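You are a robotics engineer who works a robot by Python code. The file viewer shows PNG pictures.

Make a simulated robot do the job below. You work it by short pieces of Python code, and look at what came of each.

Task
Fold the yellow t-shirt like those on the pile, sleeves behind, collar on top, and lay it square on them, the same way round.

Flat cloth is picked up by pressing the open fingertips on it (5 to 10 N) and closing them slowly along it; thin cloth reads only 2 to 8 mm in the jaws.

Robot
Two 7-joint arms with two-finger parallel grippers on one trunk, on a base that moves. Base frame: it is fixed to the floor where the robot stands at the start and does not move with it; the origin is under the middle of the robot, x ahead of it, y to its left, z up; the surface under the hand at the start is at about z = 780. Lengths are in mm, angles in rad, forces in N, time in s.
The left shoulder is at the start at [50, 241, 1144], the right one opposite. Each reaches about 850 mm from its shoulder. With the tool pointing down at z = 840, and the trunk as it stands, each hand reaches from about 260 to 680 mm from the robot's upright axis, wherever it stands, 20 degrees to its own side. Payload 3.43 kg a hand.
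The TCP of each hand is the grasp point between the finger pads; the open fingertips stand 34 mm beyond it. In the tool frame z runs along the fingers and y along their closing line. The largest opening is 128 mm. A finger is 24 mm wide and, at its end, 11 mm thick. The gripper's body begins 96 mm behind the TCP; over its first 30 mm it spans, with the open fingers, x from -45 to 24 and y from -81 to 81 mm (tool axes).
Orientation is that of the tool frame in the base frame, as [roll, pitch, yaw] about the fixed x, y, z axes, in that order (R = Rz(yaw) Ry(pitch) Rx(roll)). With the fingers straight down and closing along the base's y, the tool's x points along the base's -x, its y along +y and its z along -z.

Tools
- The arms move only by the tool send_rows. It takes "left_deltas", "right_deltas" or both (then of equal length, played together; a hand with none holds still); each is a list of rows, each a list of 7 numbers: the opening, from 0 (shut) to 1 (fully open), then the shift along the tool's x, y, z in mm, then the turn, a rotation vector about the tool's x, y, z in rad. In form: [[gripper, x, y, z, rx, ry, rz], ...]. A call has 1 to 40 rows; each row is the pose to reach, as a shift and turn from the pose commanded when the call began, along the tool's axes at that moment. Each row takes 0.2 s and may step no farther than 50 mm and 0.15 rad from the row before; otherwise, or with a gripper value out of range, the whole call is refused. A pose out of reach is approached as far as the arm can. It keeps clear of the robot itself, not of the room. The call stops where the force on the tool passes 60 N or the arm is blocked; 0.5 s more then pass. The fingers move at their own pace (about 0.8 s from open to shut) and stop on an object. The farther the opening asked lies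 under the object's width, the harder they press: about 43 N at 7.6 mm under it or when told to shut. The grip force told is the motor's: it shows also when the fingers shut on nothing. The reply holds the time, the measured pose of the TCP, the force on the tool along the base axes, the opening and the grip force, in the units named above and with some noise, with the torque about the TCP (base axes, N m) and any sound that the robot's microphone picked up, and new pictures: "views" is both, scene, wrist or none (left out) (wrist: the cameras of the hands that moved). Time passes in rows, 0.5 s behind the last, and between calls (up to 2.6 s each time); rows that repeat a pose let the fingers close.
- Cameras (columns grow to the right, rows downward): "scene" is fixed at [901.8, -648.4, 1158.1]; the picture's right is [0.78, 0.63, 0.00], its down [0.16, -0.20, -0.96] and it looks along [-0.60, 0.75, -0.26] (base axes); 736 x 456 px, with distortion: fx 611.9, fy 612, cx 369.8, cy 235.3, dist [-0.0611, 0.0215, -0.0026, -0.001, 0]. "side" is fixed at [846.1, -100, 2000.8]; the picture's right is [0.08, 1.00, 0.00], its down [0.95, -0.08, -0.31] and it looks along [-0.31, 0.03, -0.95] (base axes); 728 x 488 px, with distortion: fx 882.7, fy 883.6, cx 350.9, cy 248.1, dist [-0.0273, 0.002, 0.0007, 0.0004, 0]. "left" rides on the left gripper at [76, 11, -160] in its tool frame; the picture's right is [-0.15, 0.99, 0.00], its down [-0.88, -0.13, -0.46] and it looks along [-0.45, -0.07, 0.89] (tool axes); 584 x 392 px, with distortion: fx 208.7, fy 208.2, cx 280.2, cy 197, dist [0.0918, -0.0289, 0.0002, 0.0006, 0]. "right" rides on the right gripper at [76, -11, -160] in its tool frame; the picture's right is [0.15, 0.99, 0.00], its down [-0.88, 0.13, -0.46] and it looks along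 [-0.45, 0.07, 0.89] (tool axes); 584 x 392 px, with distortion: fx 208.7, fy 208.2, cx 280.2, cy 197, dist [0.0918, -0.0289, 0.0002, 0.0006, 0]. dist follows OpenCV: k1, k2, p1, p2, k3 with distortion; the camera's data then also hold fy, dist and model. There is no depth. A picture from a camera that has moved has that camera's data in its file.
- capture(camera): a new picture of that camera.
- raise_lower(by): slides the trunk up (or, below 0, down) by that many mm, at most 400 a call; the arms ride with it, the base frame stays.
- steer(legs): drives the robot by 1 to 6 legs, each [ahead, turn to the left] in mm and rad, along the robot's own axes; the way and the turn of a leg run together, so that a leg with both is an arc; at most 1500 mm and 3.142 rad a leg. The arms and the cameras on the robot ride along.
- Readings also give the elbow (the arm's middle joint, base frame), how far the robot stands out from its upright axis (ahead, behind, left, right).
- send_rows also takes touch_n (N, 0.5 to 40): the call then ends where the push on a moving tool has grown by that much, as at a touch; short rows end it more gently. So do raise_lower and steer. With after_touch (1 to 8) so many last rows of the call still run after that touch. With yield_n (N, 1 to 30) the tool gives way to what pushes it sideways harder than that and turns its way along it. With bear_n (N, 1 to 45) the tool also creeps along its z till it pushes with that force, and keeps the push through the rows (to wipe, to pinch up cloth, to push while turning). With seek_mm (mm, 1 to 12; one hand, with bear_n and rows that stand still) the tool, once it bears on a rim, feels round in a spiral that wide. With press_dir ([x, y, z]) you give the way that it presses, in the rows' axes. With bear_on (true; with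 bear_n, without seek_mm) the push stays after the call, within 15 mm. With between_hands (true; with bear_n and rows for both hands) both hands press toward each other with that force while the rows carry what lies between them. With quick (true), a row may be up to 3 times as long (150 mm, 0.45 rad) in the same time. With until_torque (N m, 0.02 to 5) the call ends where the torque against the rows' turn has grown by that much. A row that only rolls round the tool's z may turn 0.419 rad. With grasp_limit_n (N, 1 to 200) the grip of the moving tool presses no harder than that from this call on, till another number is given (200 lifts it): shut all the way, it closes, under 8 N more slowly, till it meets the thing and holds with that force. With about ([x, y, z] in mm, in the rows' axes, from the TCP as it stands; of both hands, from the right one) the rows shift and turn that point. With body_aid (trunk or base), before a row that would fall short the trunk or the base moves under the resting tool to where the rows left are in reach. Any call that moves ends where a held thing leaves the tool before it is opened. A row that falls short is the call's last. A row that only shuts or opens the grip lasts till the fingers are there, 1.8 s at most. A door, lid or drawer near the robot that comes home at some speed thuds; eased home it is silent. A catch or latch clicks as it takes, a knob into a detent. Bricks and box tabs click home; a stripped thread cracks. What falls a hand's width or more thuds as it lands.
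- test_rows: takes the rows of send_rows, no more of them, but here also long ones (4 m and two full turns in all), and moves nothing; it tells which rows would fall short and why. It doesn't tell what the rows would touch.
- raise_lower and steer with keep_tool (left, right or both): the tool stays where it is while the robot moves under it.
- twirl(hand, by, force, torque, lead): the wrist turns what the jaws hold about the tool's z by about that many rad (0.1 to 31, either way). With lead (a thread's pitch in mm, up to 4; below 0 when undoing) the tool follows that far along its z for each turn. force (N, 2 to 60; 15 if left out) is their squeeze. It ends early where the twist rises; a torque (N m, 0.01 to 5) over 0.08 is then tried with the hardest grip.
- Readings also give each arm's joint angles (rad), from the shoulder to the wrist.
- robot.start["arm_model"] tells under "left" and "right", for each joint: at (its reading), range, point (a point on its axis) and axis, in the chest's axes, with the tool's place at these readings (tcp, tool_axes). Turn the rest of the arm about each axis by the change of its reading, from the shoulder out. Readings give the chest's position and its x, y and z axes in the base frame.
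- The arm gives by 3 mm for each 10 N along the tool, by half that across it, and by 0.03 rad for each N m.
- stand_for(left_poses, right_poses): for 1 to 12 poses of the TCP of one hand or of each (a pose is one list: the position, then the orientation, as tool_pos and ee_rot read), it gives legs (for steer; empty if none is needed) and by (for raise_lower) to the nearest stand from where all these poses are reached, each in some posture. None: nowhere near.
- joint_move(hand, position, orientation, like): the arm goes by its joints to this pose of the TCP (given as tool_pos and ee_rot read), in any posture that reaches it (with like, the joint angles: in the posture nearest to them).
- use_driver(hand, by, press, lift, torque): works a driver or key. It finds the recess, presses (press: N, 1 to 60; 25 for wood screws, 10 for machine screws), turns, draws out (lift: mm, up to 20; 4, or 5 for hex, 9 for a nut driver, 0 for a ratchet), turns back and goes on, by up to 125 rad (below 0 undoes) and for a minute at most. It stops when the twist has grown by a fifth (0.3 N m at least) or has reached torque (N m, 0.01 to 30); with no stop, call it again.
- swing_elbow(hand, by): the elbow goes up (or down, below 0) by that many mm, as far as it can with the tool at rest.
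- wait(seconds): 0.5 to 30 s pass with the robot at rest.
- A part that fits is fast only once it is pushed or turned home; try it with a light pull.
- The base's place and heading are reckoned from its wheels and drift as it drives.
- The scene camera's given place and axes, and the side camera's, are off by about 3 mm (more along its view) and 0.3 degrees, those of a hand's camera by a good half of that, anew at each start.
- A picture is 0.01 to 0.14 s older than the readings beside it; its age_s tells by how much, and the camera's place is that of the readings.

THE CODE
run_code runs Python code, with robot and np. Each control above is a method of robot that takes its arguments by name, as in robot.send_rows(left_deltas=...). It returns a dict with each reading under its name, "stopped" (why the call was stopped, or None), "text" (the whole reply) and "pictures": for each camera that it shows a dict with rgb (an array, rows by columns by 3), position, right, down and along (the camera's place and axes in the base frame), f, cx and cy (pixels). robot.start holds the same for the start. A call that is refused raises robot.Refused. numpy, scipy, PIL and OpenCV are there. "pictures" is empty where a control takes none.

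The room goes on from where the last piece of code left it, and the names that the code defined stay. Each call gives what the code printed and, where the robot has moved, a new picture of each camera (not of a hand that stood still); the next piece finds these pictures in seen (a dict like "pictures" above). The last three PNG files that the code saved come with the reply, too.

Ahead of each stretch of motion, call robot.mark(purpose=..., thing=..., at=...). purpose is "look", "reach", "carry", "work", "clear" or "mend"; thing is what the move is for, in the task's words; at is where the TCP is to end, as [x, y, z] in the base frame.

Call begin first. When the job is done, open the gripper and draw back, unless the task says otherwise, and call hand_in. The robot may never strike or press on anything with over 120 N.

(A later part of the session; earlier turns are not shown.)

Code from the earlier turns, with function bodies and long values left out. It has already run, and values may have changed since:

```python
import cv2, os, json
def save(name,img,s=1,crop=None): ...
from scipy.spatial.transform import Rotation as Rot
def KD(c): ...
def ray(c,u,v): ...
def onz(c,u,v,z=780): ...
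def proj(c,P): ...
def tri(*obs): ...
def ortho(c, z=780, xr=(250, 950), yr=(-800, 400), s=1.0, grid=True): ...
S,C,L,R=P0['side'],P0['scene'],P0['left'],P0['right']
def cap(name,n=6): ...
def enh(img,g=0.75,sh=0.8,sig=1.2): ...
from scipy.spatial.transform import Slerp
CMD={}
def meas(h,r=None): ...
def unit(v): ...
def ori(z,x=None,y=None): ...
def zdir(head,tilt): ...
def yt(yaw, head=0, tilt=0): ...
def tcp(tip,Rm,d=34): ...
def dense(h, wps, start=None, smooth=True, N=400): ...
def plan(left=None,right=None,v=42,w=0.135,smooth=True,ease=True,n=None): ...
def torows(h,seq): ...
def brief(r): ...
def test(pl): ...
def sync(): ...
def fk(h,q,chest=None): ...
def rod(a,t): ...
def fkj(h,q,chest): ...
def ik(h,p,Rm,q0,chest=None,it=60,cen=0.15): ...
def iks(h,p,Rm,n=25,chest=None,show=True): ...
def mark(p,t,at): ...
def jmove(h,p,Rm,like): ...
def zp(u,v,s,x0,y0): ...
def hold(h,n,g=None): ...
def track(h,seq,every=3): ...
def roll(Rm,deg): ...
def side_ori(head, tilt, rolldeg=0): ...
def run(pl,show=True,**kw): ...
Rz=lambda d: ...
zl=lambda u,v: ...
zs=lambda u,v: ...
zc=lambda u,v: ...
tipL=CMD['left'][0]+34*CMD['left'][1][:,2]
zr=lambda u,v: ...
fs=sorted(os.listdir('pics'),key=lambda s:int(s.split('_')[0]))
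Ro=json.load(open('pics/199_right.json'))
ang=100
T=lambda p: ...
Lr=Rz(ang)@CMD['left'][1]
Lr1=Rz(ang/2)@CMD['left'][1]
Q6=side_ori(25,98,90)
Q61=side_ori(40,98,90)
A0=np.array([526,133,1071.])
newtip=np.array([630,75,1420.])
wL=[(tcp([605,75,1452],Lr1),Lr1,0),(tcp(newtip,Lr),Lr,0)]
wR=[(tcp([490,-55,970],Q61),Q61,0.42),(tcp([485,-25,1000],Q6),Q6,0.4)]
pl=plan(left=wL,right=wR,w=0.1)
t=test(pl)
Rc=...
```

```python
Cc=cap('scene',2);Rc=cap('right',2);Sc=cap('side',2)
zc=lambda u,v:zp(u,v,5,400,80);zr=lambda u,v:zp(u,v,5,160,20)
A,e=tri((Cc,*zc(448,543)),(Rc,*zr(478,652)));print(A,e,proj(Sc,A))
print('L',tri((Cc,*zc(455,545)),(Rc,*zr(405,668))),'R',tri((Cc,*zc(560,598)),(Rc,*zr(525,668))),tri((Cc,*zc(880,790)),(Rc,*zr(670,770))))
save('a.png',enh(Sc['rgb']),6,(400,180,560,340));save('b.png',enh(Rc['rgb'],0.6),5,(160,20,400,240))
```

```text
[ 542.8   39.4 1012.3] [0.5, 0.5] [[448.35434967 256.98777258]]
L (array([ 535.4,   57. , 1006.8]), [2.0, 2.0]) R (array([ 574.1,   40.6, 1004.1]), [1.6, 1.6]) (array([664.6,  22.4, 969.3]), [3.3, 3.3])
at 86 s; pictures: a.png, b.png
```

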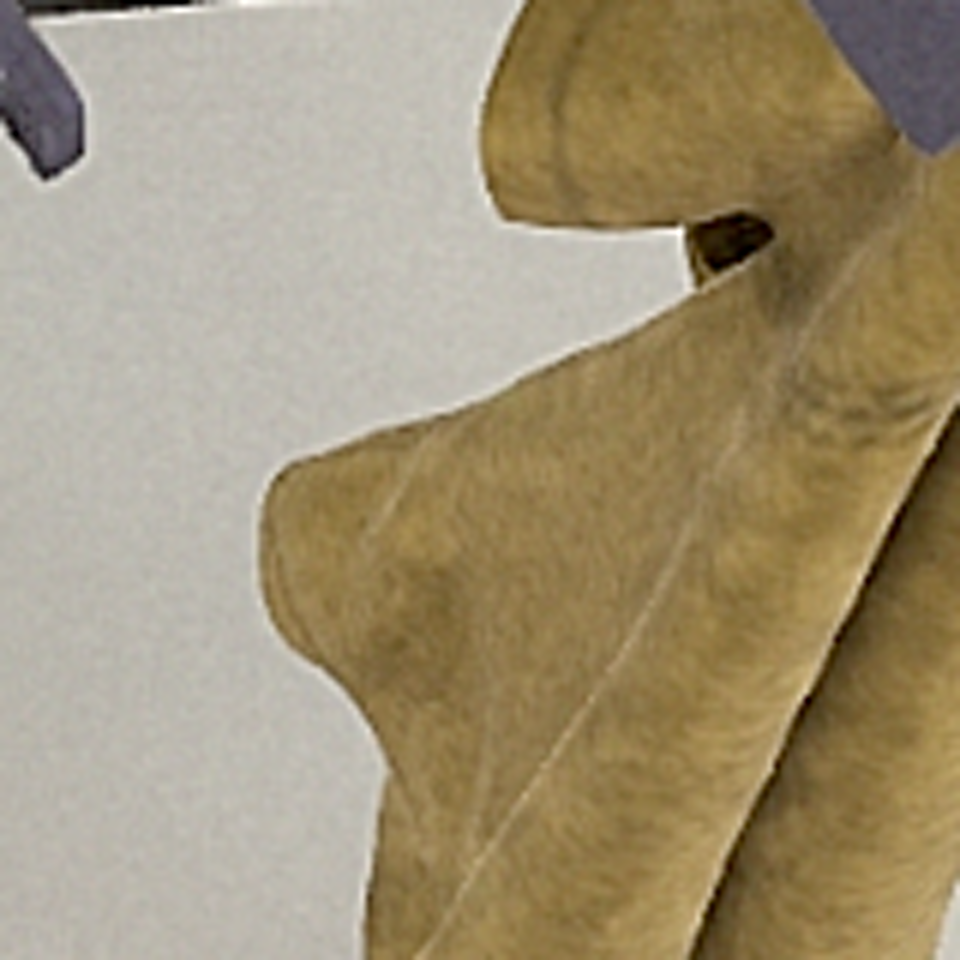

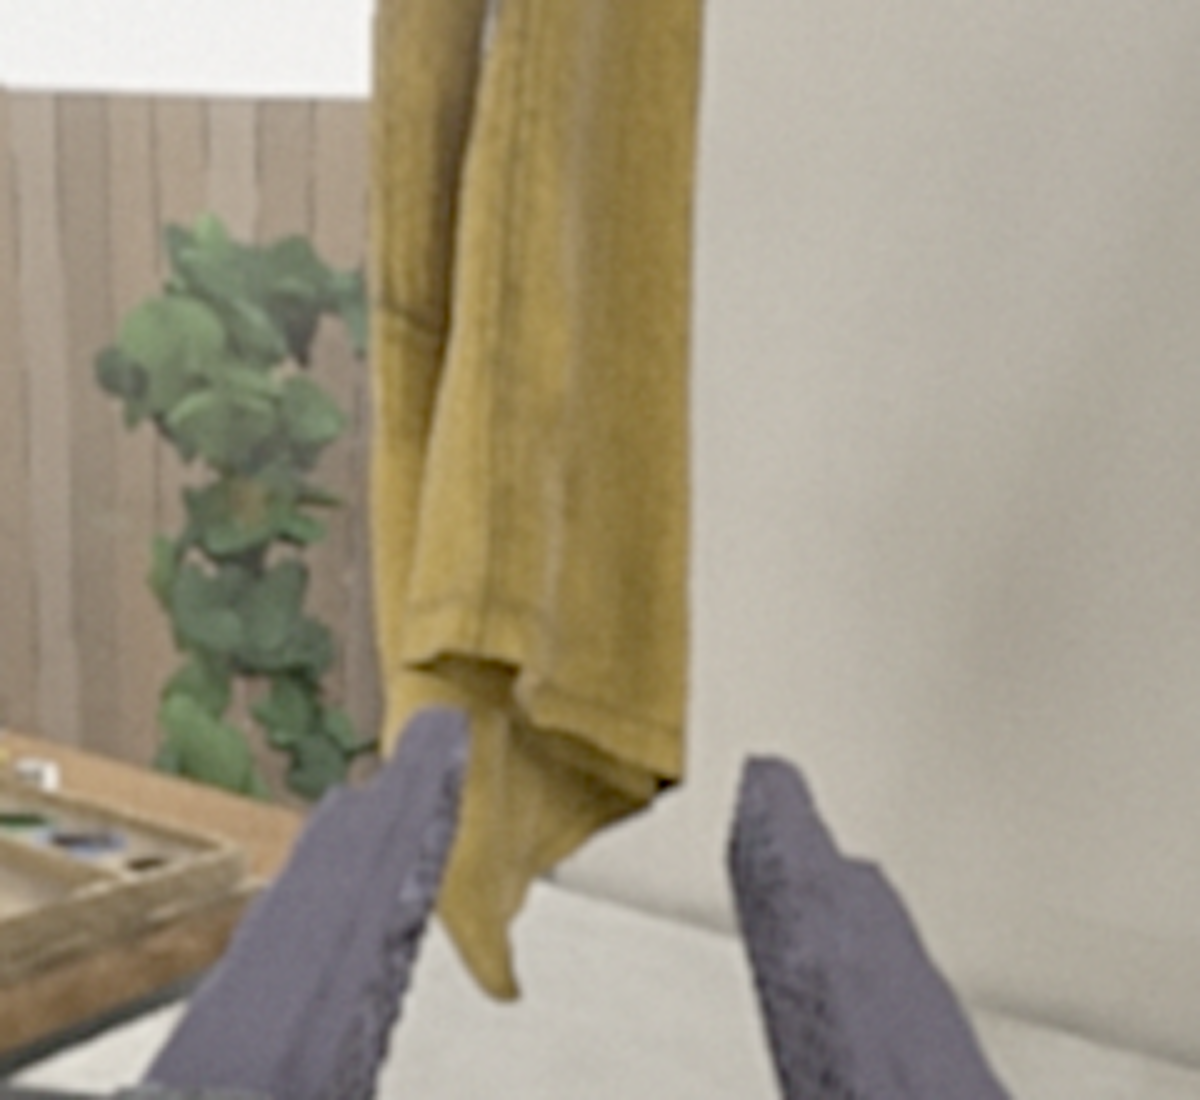

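```python
Q7=side_ori(14,97,90);G=np.array([576,49,1022.])
pl=plan(right=[(tcp(G-52*Q7[:,2],Q7),Q7,0.46),(tcp(G,Q7),Q7,0.46)],v=20,w=0.1);track('right',pl['right']);t=test(pl)
if 'every row' in t['text']:
    r=run(pl)
    Cc=cap('scene',2);Rc=cap('right',2)
    save('a.png',enh(Cc['rgb']),6,(420,110,600,260));save('b.png',enh(Rc['rgb'],0.6),6,(190,80,390,240))
```

```text
right 0 [-0.09  0.24 -0.64  2.29 -0.62 -0.47 -2.47] 0.0 elb [  38. -304.  840.] wr [ 243. -122.  965.]
  right 3 [ 0.12  0.1  -0.86  2.13 -0.93 -0.76 -2.27] 0.0 elb [ 101. -256.  838.] wr [259. -42. 980.]
  right 6 [ 0.37  0.09 -0.93  1.96 -0.89 -0.88 -2.13] 0.0 elb [ 173. -253.  859.] wr [305. -16. 988.]
  right 7 [ 0.42  0.11 -0.95  1.93 -0.87 -0.9  -2.09] 0.0 elb [ 188. -259.  866.] wr [316. -16. 989.]
8 rows: every row is in reach
t=88.4 stopped=None
 left tcp [ 600.   58. 1421.] tip [ 629.   75. 1420.] F [-0.6, 0.1, 0.1] gap 2.7 gf 11.6 q [2.449, -0.07, -1.874, 1.121, -2.187, 1.627, 1.634]
 right tcp [ 542.   40. 1018.] tip [ 574.   48. 1022.] F [-2.2, 1.4, 1.8] gap 58.0 gf 0.1 q [0.272, -0.005, -0.806, 1.932, -0.89, -0.74, -2.255]
at 89 s; pictures: scene, right, side, a.png, b.png
```

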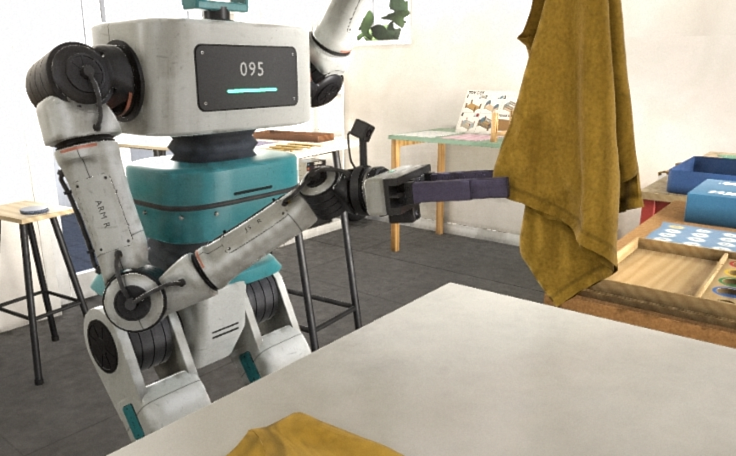

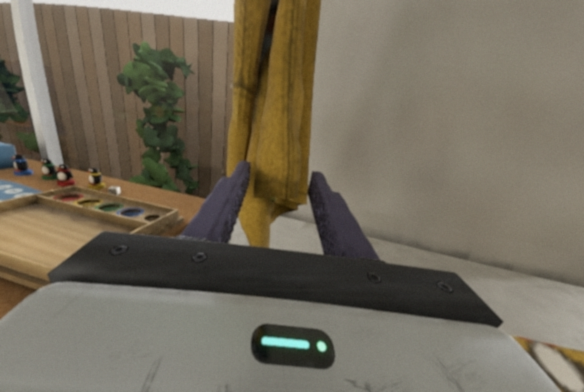

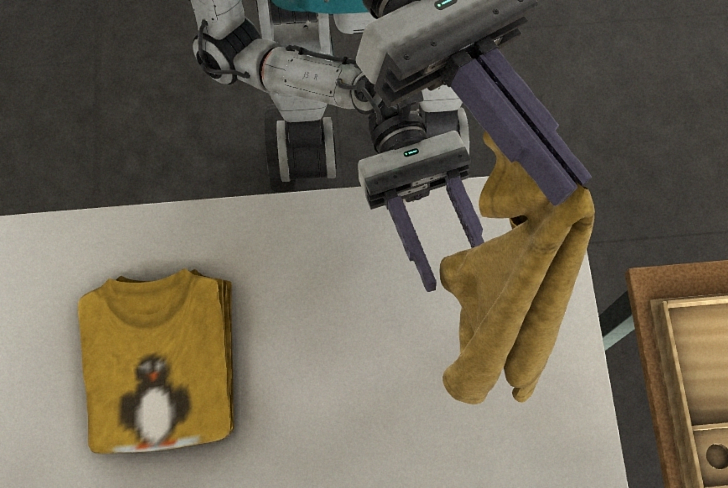

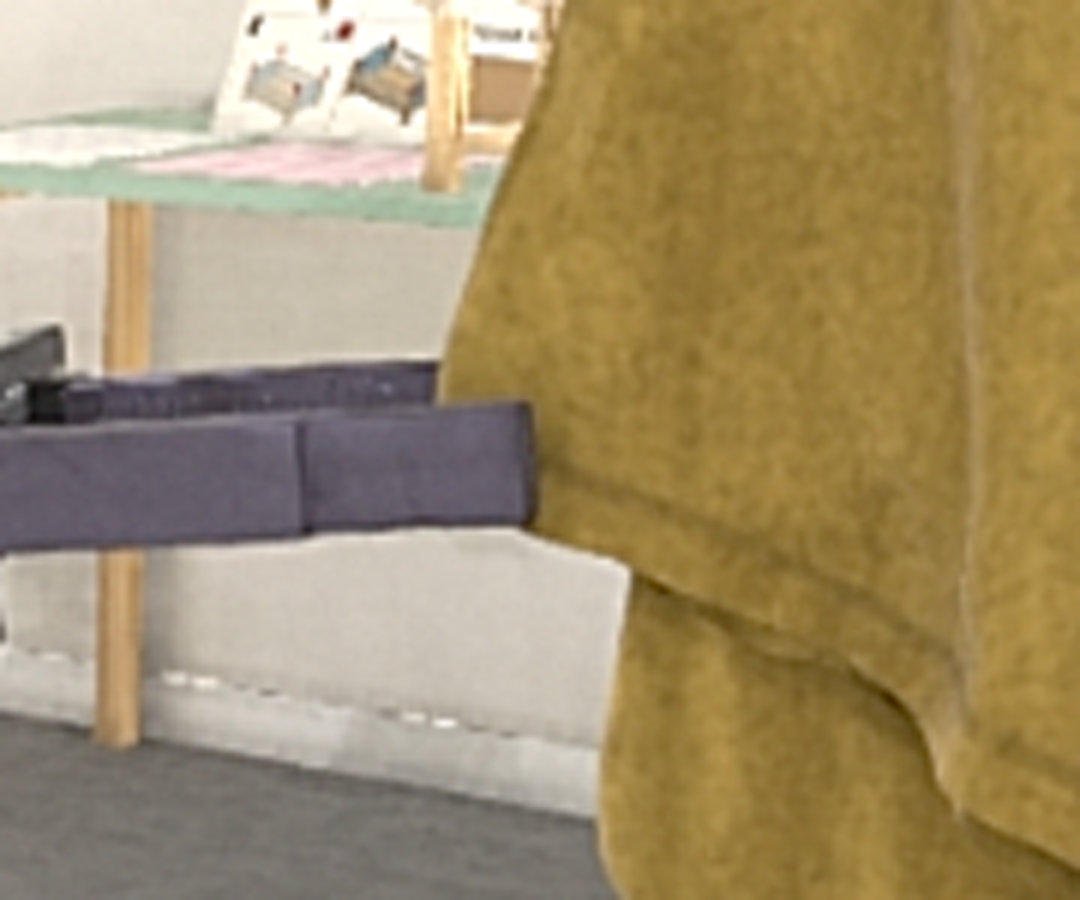

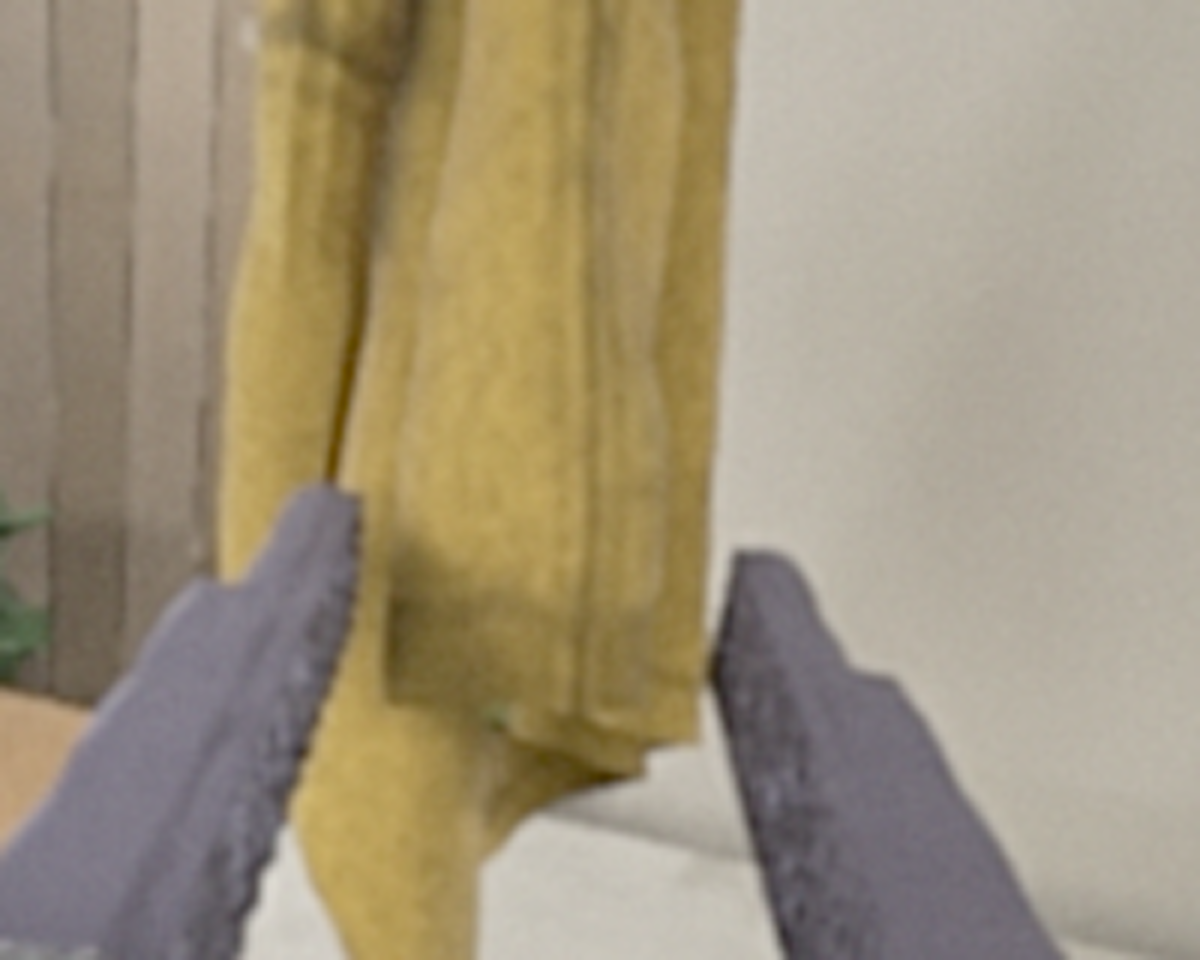

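```python
G=G+6*Q7[:,2];p=tcp(G,Q7)
r=run({'right':[(p,Q7,g) for g in(0.4,0.3,0.18,0.08,0,0,0)]})
Rc=cap('right',2);save('b.png',enh(Rc['rgb'],0.6),6,(190,80,390,240))
CL=yt(-90,0,50);CR=yt(-90,0,50)
def mid(a,b,t=0.5): return Slerp([0,1],Rot.from_matrix(np.array([a,b])))(t).as_matrix()
ML=mid(CMD['left'][1],CL);MR=mid(CMD['right'][1],CR)
wL=[(tcp([660,140,1350],ML),ML,0),(tcp([680,203,1270],CL),CL,0)]
wR=[(tcp([620,-130,1110],MR),MR,0),(tcp([680,-190,1270],CR),CR,0)]
pl=plan(left=wL,right=wR,w=0.11,v=28);track('left',pl['left']);track('right',pl['right']);test(pl)
print([round(np.linalg.norm(a[0]+34*a[1][:,2]-b[0]-34*b[1][:,2])) for a,b in zip(pl['left'],pl['right'])])
```

```text
t=91.1 stopped=None
 left tcp [ 600.   58. 1421.] tip [ 629.   75. 1420.] F [-0.3, -0.2, 0.1] gap 2.7 gf 11.9 q [2.449, -0.07, -1.874, 1.121, -2.187, 1.627, 1.634]
 right tcp [ 548.   42. 1019.] tip [ 581.   50. 1023.] F [-2.3, 1.6, 1.6] gap 2.8 gf 28.4 q [0.29, -0.012, -0.801, 1.909, -0.883, -0.735, -2.251]
  left 0 [ 2.44 -0.07 -1.87  1.1  -2.16  1.63  1.65] 0.0 elb [ 253.  201. 1377.] wr [ 399.  -56. 1433.]
  left 3 [ 2.41  0.   -1.82  1.07 -2.07  1.61  1.78] 0.0 elb [ 261.  222. 1372.] wr [ 414.  -24. 1451.]
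  left 6 [ 2.38  0.1  -1.77  1.08 -1.99  1.59  1.92] 0.0 elb [ 268.  252. 1366.] wr [ 430.   18. 1463.]
  left 9 [ 2.33  0.22 -1.7   1.12 -1.91  1.54  2.05] 0.0 elb [ 274.  289. 1354.] wr [ 444.   69. 1468.]
  left 12 [ 2.27  0.36 -1.63  1.17 -1.84  1.48  2.17] 0.0 elb [ 278.  331. 1335.] wr [ 458.  128. 1464.]
  left 15 [ 2.19  0.51 -1.56  1.23 -1.77  1.4   2.28] 0.0 elb [ 279.  375. 1307.] wr [ 471.  192. 1447.]
  left 16 [ 2.17  0.54 -1.54  1.24 -1.76  1.39  2.29] 0.0 elb [ 278.  382. 1301.] wr [ 473.  203. 1444.]
  right 0 [ 0.37  0.09 -0.85  1.96 -0.77 -0.84 -2.28] 0.0 elb [ 176. -255.  861.] wr [ 324.  -33. 1000.]
  right 3 [ 0.76  0.56 -0.96  2.18 -0.18 -1.07 -2.42] 0.0 elb [ 246. -391.  956.] wr [ 340. -130. 1072.]
  right 6 [ 1.26  0.87 -1.18  2.18  0.36 -1.05 -2.57] 0.0 elb [ 256. -466. 1086.] wr [ 363. -193. 1154.]
  right 9 [ 1.78  0.92 -1.49  2.03  0.85 -1.01 -2.92] 0.0 elb [ 250. -475. 1188.] wr [ 392. -215. 1241.]
  right 12 [ 2.5   0.68 -2.21  1.75  1.46 -0.77 -2.99] 62.6 elb [ 209. -423. 1340.] wr [ 427. -216. 1334.]
  right 15 [ 2.35  0.54 -1.87  1.33  1.58 -1.19 -2.99] 175.9 elb [ 251. -384. 1334.] wr [ 466. -196. 1428.]
  right 16 [ 2.33  0.49 -1.82  1.24  1.57 -1.25 -2.99] 192.8 elb [ 259. -371. 1335.] wr [ 473. -190. 1443.]
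17 rows: right hand would fall short: row 13, 14, 15, 16, 17 (row 13: joint 3, 7 at its end (1 is at the shoulder); short by 20.0 mm and 0.087 rad; another posture of the arm reaches the last pose; with body_aid the robot looks for a place from which the rows are in reach)
[395, 385, 378, 373, 369, 367, 366, 364, 362, 361, 362, 364, 368, 373, 380, 388, 393]
at 92 s; pictures: scene, right, side, b.png
```

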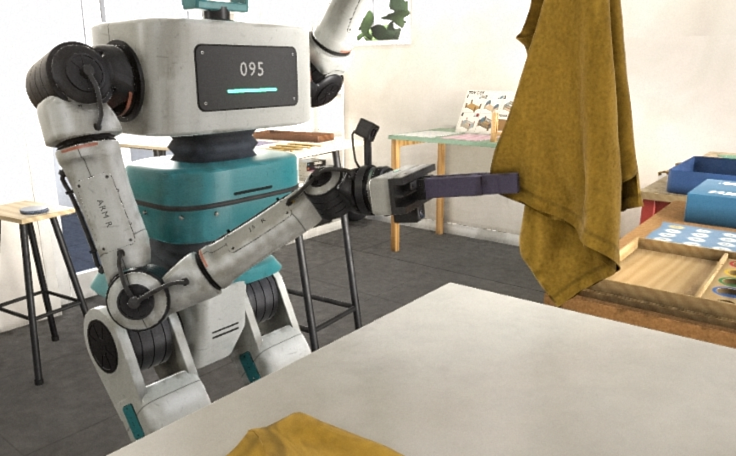

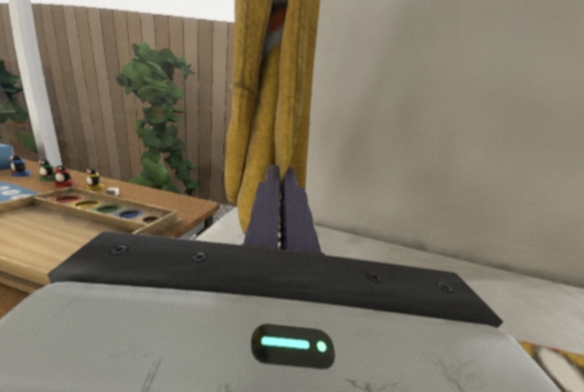

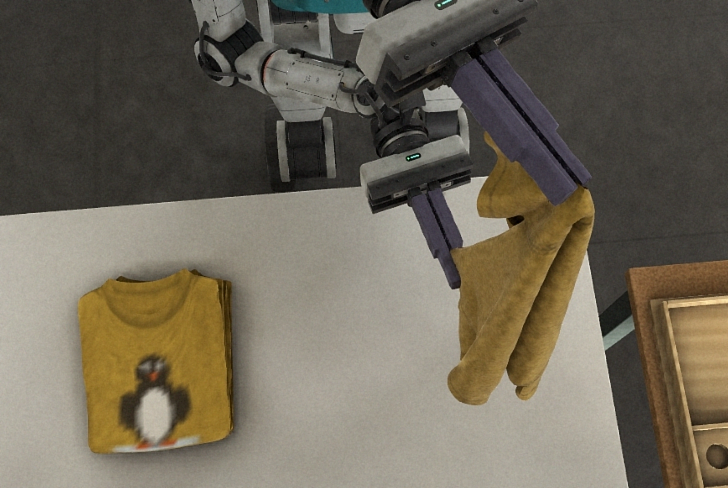

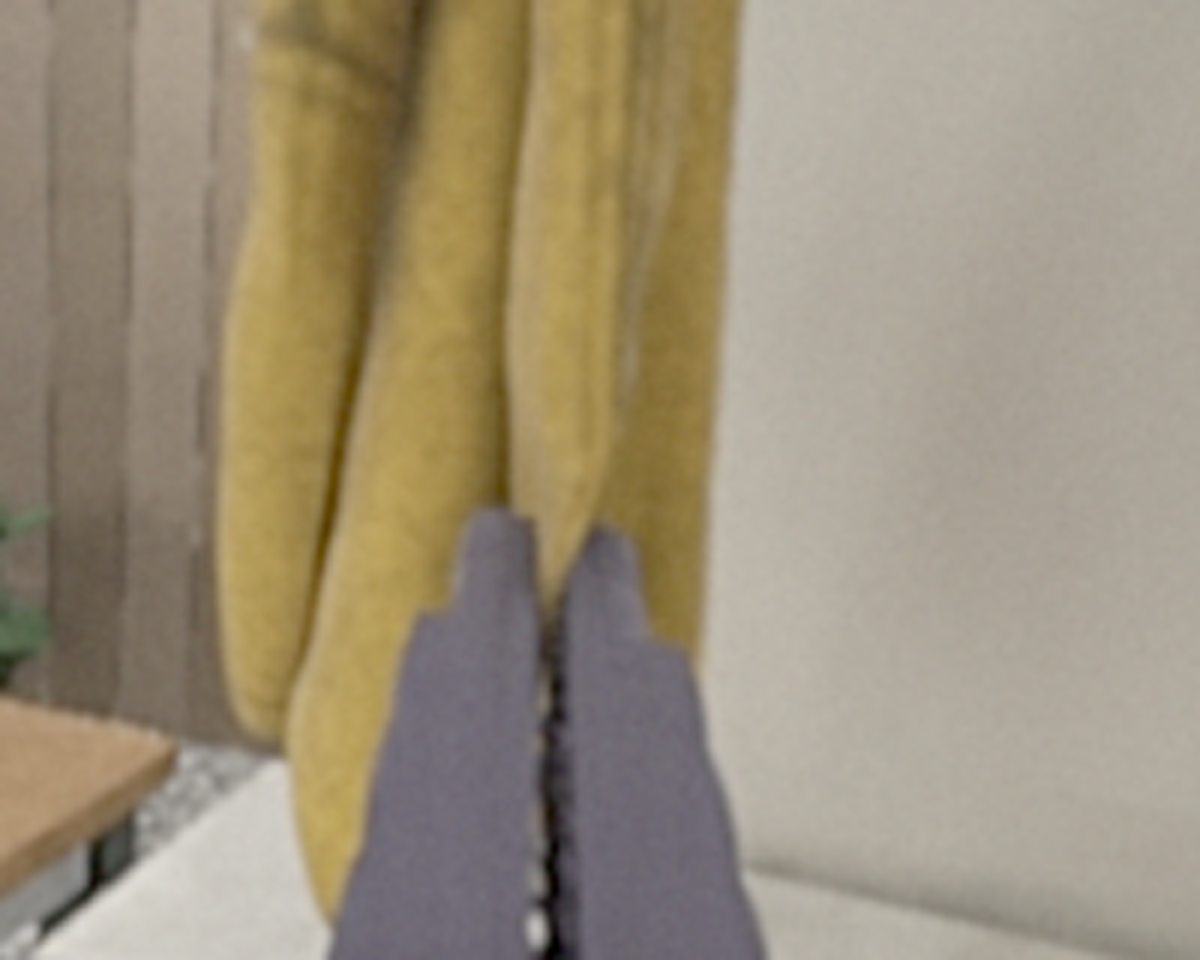

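```python
def dists(pl): print([round(np.linalg.norm(a[0]+34*a[1][:,2]-b[0]-34*b[1][:,2])) for a,b in zip(pl['left'],pl['right'])])
Ra=side_ori(48,108,80);Rb=side_ori(45,70,65)
La=mid(CMD['left'][1],CL,0.3);Lb=mid(CMD['left'][1],CL,0.65)
wL=[(tcp([630,110,1385],La),La,0),(tcp([655,165,1335],Lb),Lb,0),(tcp([680,203,1270],CL),CL,0)]
wR=[(tcp([560,-60,1070],Ra),Ra,0),(tcp([610,-150,1150],Rb),Rb,0),(tcp([680,-190,1270],CR),CR,0)]
pl=plan(left=wL,right=wR,w=0.13,v=30);track('right',pl['right'],2);t=test(pl);dists(pl)
```

```text
right 0 [ 0.34  0.12 -0.83  1.96 -0.81 -0.73 -2.19] 0.0 elb [ 165. -263.  857.] wr [323. -42. 987.]
  right 2 [ 0.39  0.49 -0.78  2.06 -0.68 -0.43 -2.  ] 0.0 elb [ 169. -375.  890.] wr [ 342. -146.  981.]
  right 4 [ 0.35  0.64 -0.57  1.99 -0.72  0.05 -1.8 ] 0.0 elb [ 152. -418.  911.] wr [ 379. -235.  985.]
  right 6 [ 0.7   1.02 -0.84  2.04 -0.64  0.01 -1.57] 0.0 elb [ 173. -497. 1019.] wr [ 389. -289. 1051.]
  right 8 [ 1.77  1.19 -1.81  1.99 -0.49  0.04 -1.37] 0.0 elb [ 181. -522. 1167.] wr [ 406. -323. 1144.]
  right 10 [ 2.39  1.02 -2.33  1.85 -0.63  0.25 -1.02] 0.0 elb [ 180. -497. 1264.] wr [ 429. -330. 1235.]
  right 12 [ 2.47  0.9  -2.28  1.74 -0.98  0.46 -0.71] 0.0 elb [ 187. -474. 1297.] wr [ 439. -309. 1301.]
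  right 14 [ 2.39  0.82 -2.04  1.6  -1.26  0.77 -0.62] 0.0 elb [ 211. -455. 1303.] wr [ 449. -279. 1357.]
  right 16 [ 2.33  0.69 -1.87  1.45 -1.43  1.04 -0.67] 0.0 elb [ 237. -424. 1313.] wr [ 459. -242. 1403.]
  right 18 [ 2.31  0.54 -1.79  1.28 -1.57  1.23 -0.78] 0.0 elb [ 258. -383. 1327.] wr [ 470. -201. 1437.]
  right 19 [ 2.29  0.5  -1.76  1.24 -1.61  1.28 -0.82] 0.0 elb [ 264. -372. 1328.] wr [ 473. -190. 1444.]
20 rows: every row is in reach
[397, 388, 380, 373, 367, 364, 363, 364, 365, 367, 368, 368, 368, 370, 373, 377, 381, 386, 391, 393]
at 92 s; pictures: scene, side
```

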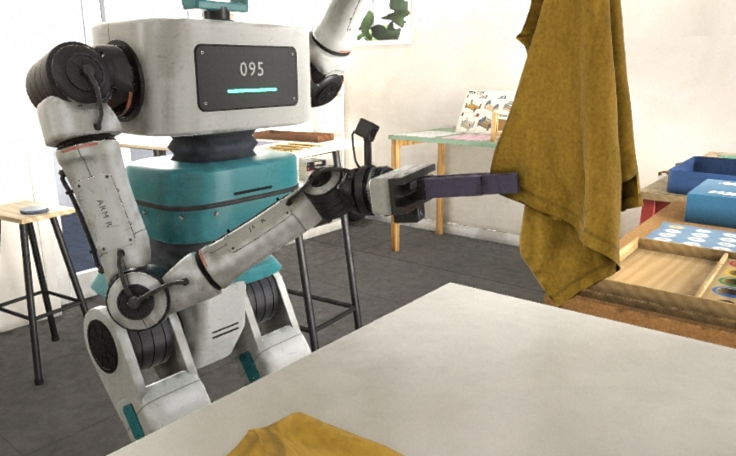

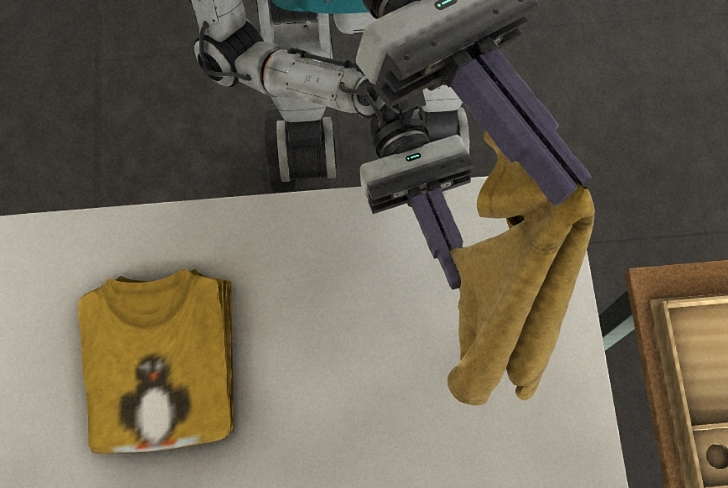

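```python
mark('work','yellow t-shirt',wR[-1][0])
r=run(pl);robot.wait(seconds=1.5)
Cc=cap('scene',2);Sc=cap('side',2)
save('a.png',enh(Cc['rgb']),2.5,(380,0,736,456));save('b.png',enh(Sc['rgb']),2.3,(150,100,728,488))
```

```text
t=97.3 stopped=None
 left tcp [ 654.  203. 1292.] tip [ 680.  203. 1271.] F [-0.4, 2.4, 3.2] gap 2.7 gf 12.0 q [2.124, 0.534, -1.459, 1.243, -1.817, 1.431, 2.286]
 right tcp [ 652. -191. 1292.] tip [ 678. -191. 1270.] F [-1.8, 1.0, -0.4] gap 2.7 gf 28.2 q [2.604, 0.36, -2.346, 1.244, -1.131, 0.963, -0.89]
at 99 s; pictures: scene, right, left, side, a.png, b.png
```

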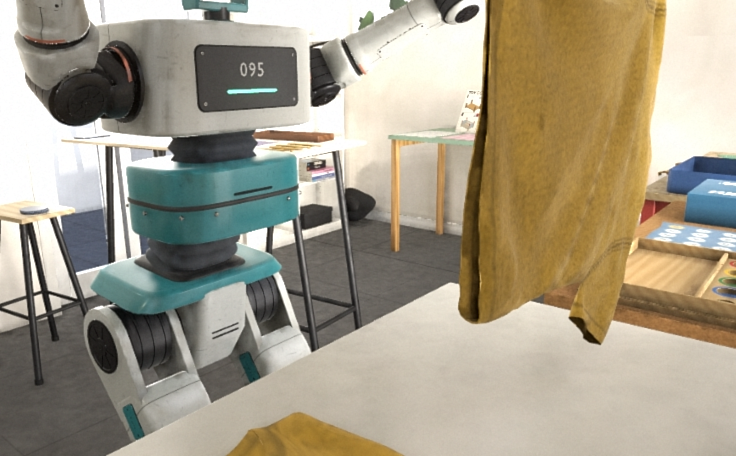

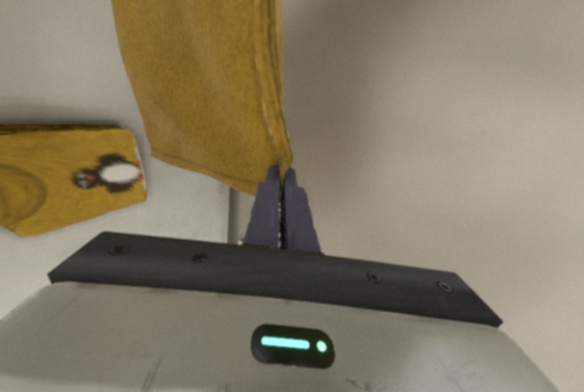

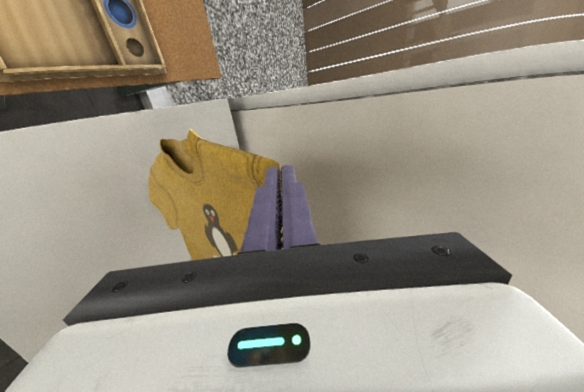

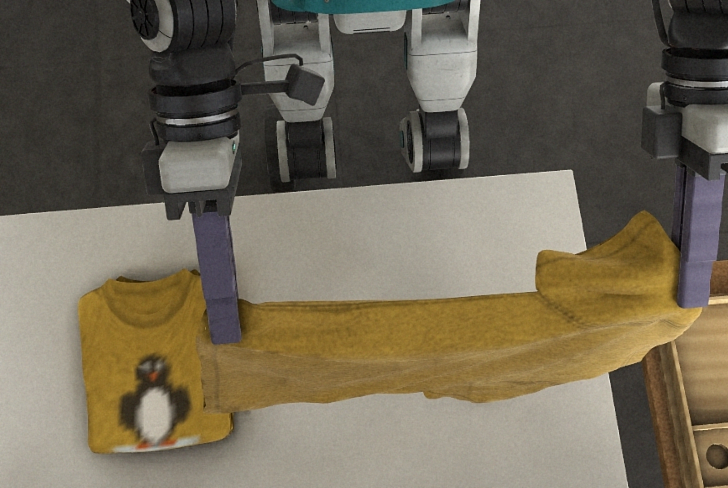

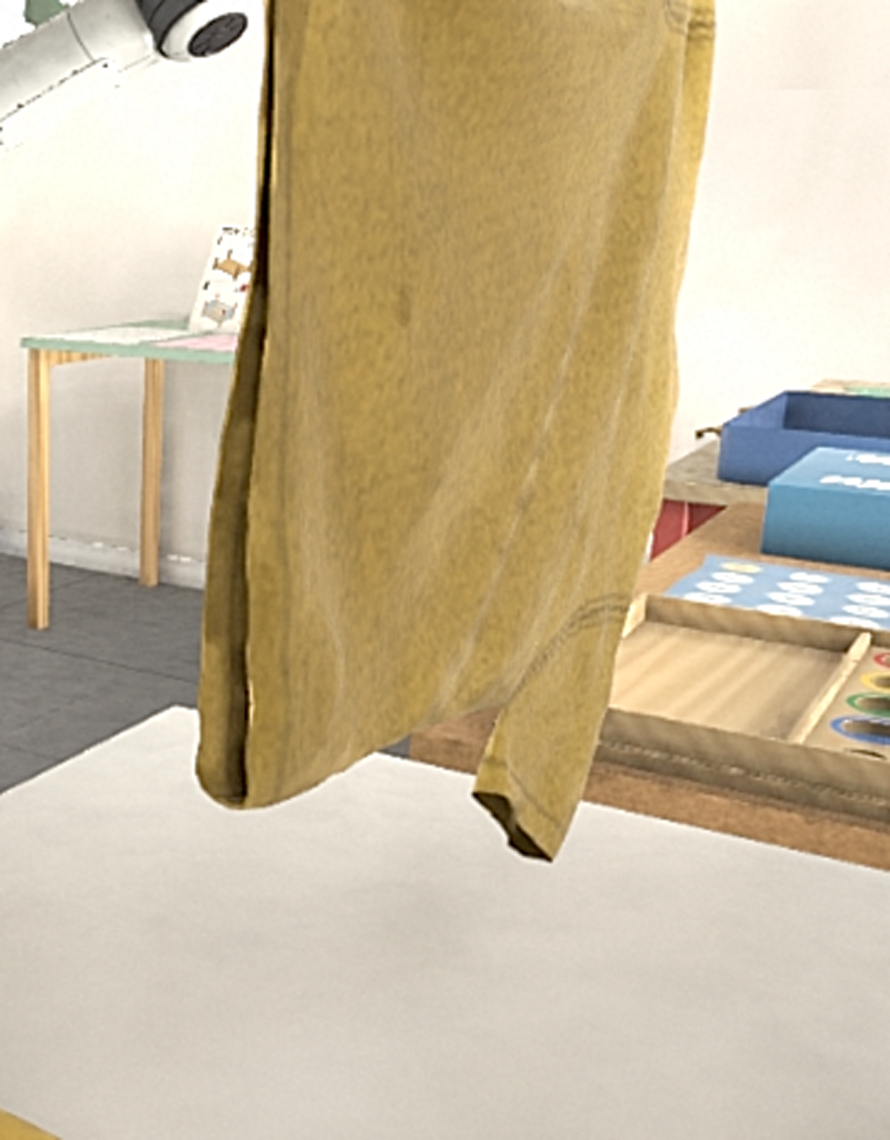

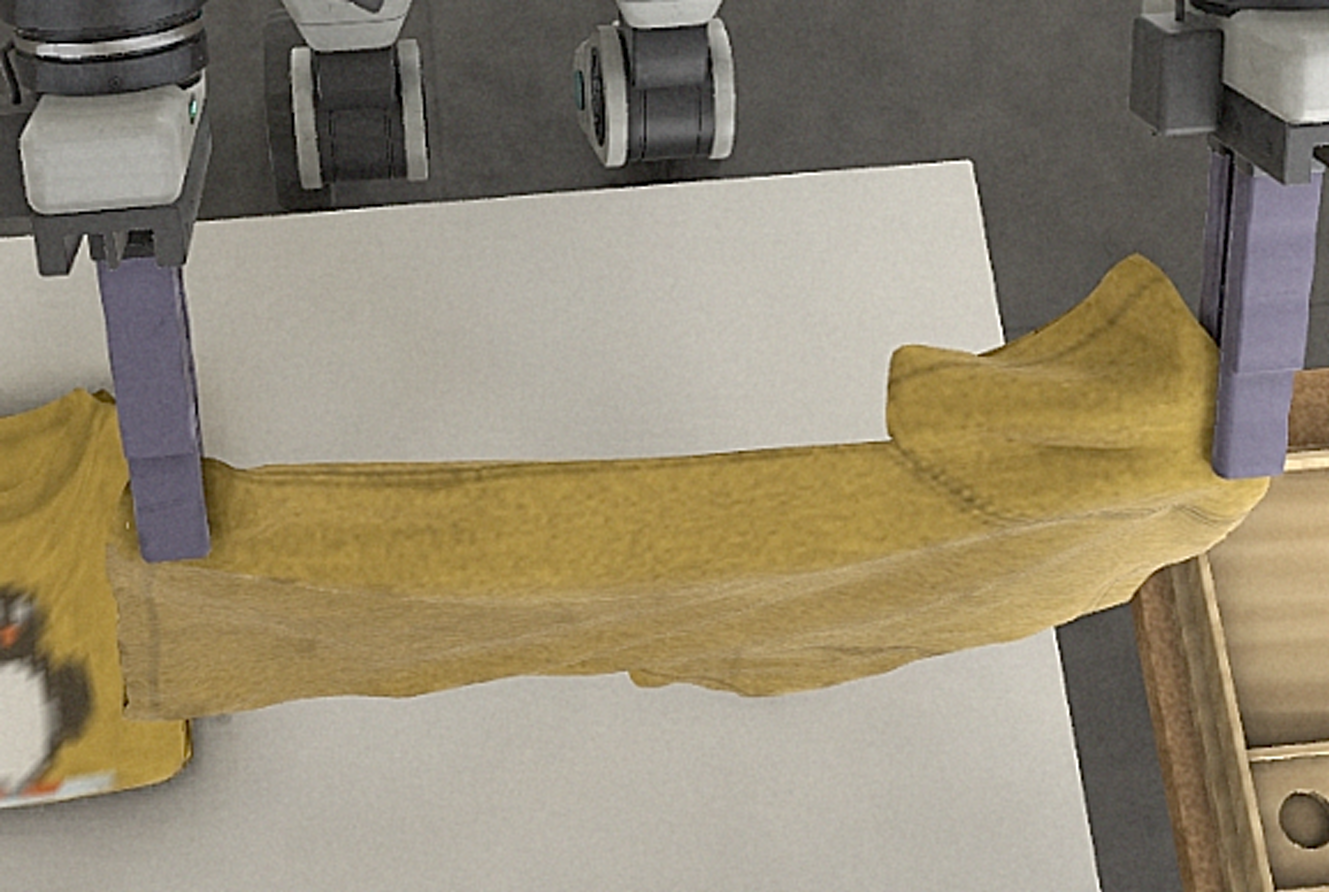

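```python
Cc=cap('scene',4);Lc=cap('left',4);Rc=cap('right',4);Sc=cap('side',4)
save('a.png',enh(Lc['rgb'],0.7),7,(135,115,300,265));save('b.png',enh(Rc['rgb'],0.7),5,(100,0,320,220));save('c.png',enh(Cc['rgb']),4,(440,0,690,360))
def onx(c,u,v,x):
    o,d=ray(c,u,v);return (o+d*(x-o[0])/d[0]).round()
print('hemB',tri((Cc,462,316),(Rc,152,155)),tri((Cc,472,323),(Rc,152,155)))
print('cuffB top',tri((Cc,600,343),(Lc,149,195)),'cuffB low',tri((Cc,571,318),(Lc,172,228)))
```

```text
hemB (array([ 680. , -258.2,  972.2]), [0.4, 0.4]) (array([ 685.1, -258.2,  967.3]), [4.0, 4.0])
cuffB top (array([681.6,  90.9, 820.1]), [4.4, 4.4]) cuffB low (array([675.1,   8.9, 880.3]), [1.3, 1.3])
at 99 s; pictures: a.png, b.png, c.png
```

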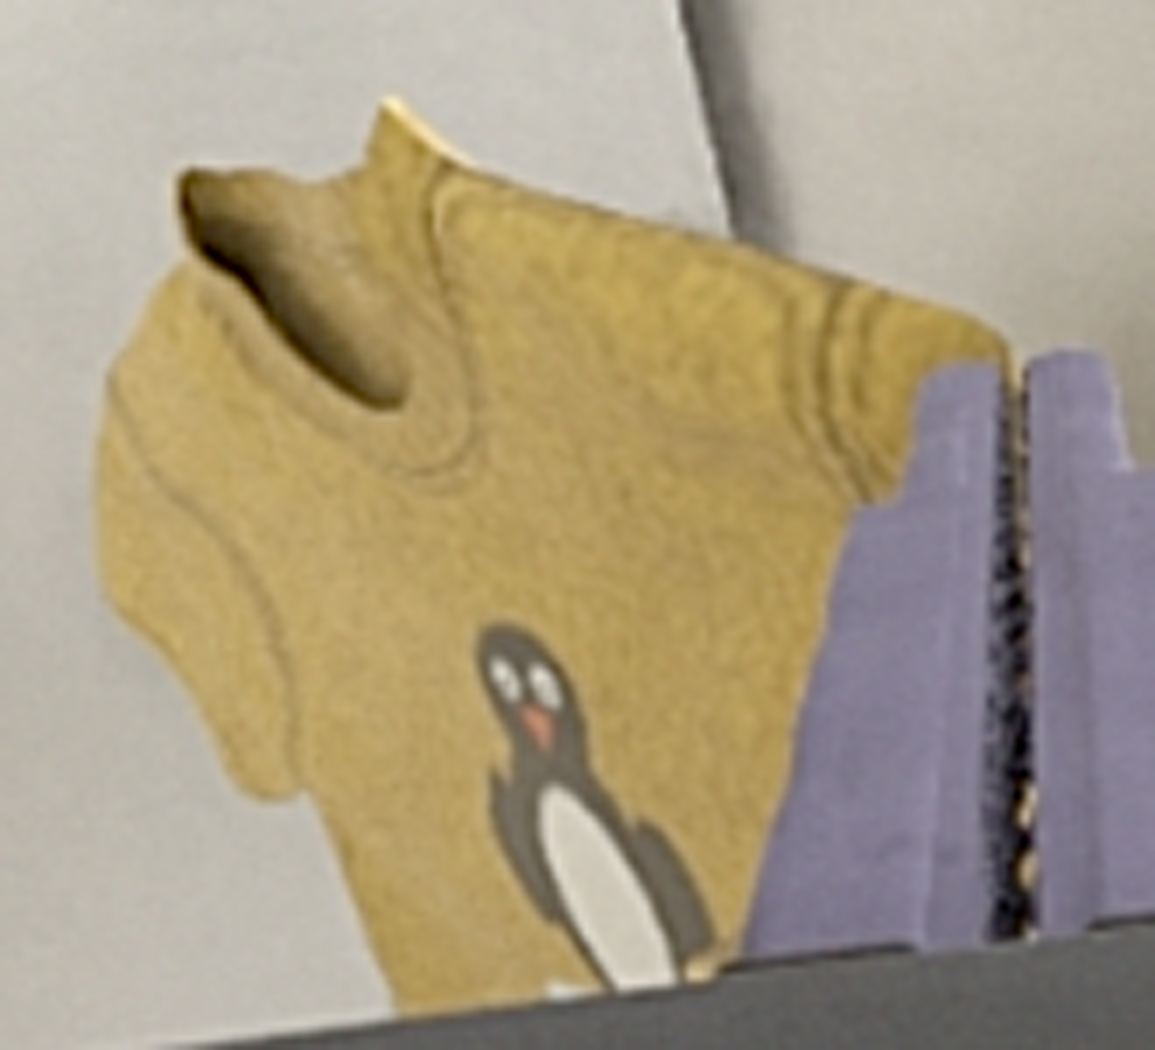

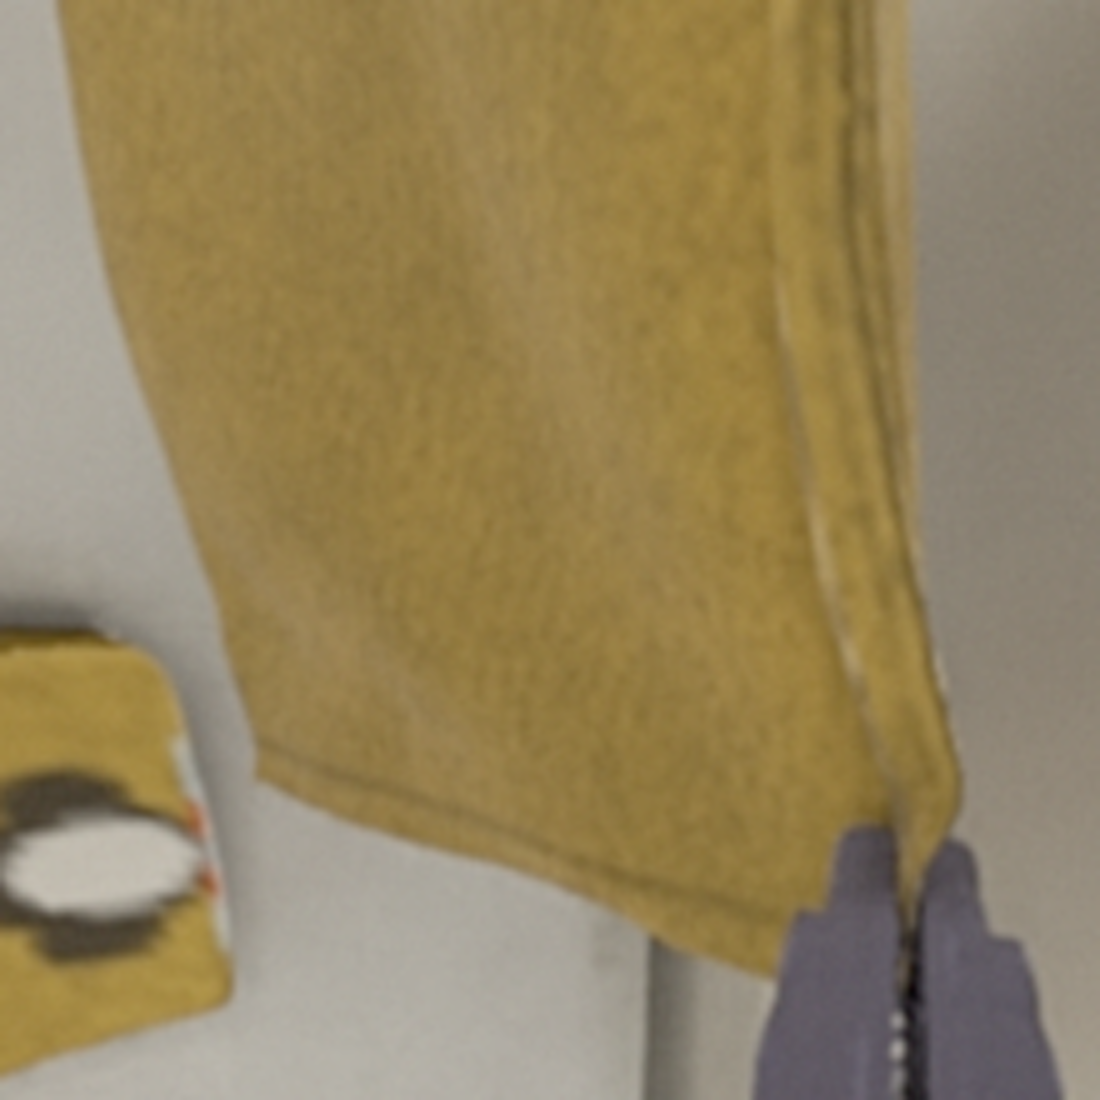

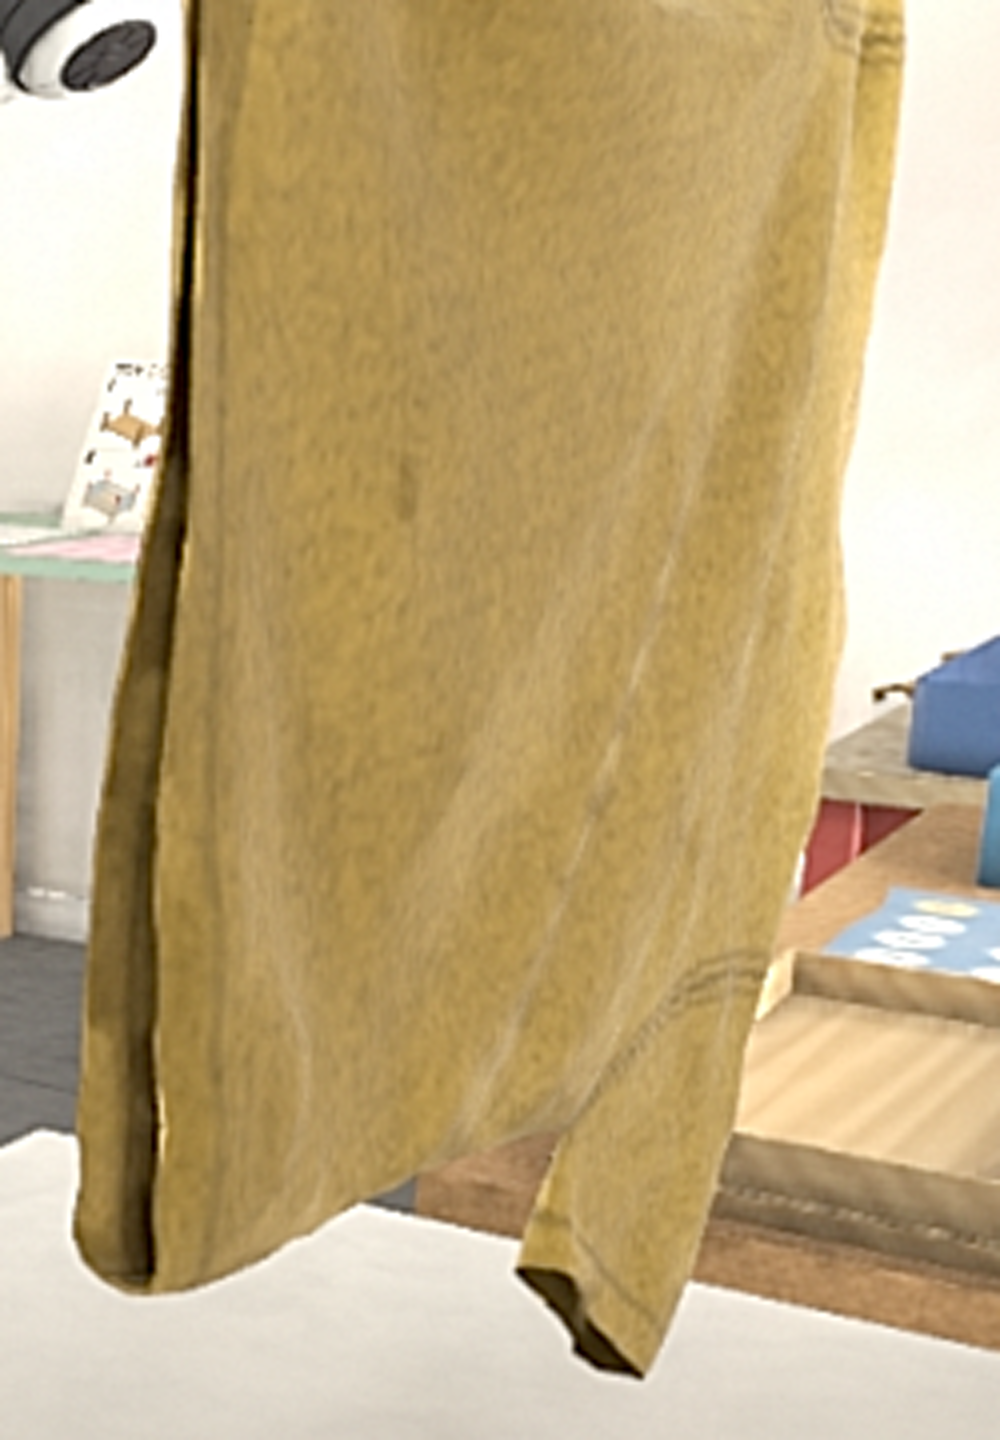

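```python
zl=lambda u,v:zp(u,v,7,135,115)
hB=np.array([-258,968.]);vd=np.array([0.984,-0.179]);ud=np.array([0.179,0.984])
for nm,uv in dict(neckA=(392,100),neckB=(185,175),frontneck=(385,408),shA=(838,285),shB=(112,375),pitB=(305,790),beak=(538,730),belly=(600,890),cuffBtop=(105,590),cuffBlow=(260,800)).items():
    for x in(672,682):
        P=onx(Lc,*zl(*uv),x);q=P[1:]-hB;print(nm,P,'u',round(q@ud),'v',round(q@vd),end=' | ')
    print()
# pile
for nm,uv in dict(neckL=(497,76),neckR=(195,118),shL=(628,122),shR=(75,200),botL=(680,745),botR=(118,805),botM=(380,812),beak=(373,505),frontneck=(350,262)).items():
    print(nm,onz(S,*zp(*uv,4,60,250),815).round())
```

```text
neckA [ 672.  251. 1143.] u 263 v 470 | neckA [ 682.  249. 1123.] u 243 v 471 | 
neckB [ 672.  235. 1043.] u 162 v 472 | neckB [ 682.  232. 1016.] u 135 v 474 | 
frontneck [ 672.  188. 1096.] u 206 v 416 | frontneck [ 682.  181. 1073.] u 182 v 413 | 
shA [ 672.  226. 1248.] u 362 v 426 | shA [ 682.  222. 1237.] u 351 v 424 | 
shB [672. 177. 939.] u 49 v 433 | shB [682. 169. 904.] u 13 v 432 | 
pitB [672.  35. 941.] u 26 v 293 | pitB [682.  16. 906.] u -12 v 281 | 
beak [ 672.  110. 1113.] u 209 v 336 | beak [ 682.   97. 1091.] u 185 v 327 | 
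belly [ 672.   64. 1116.] u 203 v 290 | belly [ 682.   48. 1095.] u 180 v 278 | 
cuffBtop [672.  84. 832.] u -73 v 361 | cuffBtop [682.  69. 789.] u -118 v 354 | 
cuffBlow [672.  14. 892.] u -26 v 281 | cuffBlow [682.  -6. 854.] u -67 v 268 | 
neckL [ 469. -305.  815.]
neckR [ 476. -411.  815.]
shL [ 490. -260.  815.]
shR [ 503. -453.  815.]
botL [ 706. -250.  815.]
botR [ 711. -436.  815.]
botM [ 720. -349.  815.]
beak [ 618. -350.  815.]
frontneck [ 532. -357.  815.]
at 99 s; pictures: none, as the robot has not moved
```

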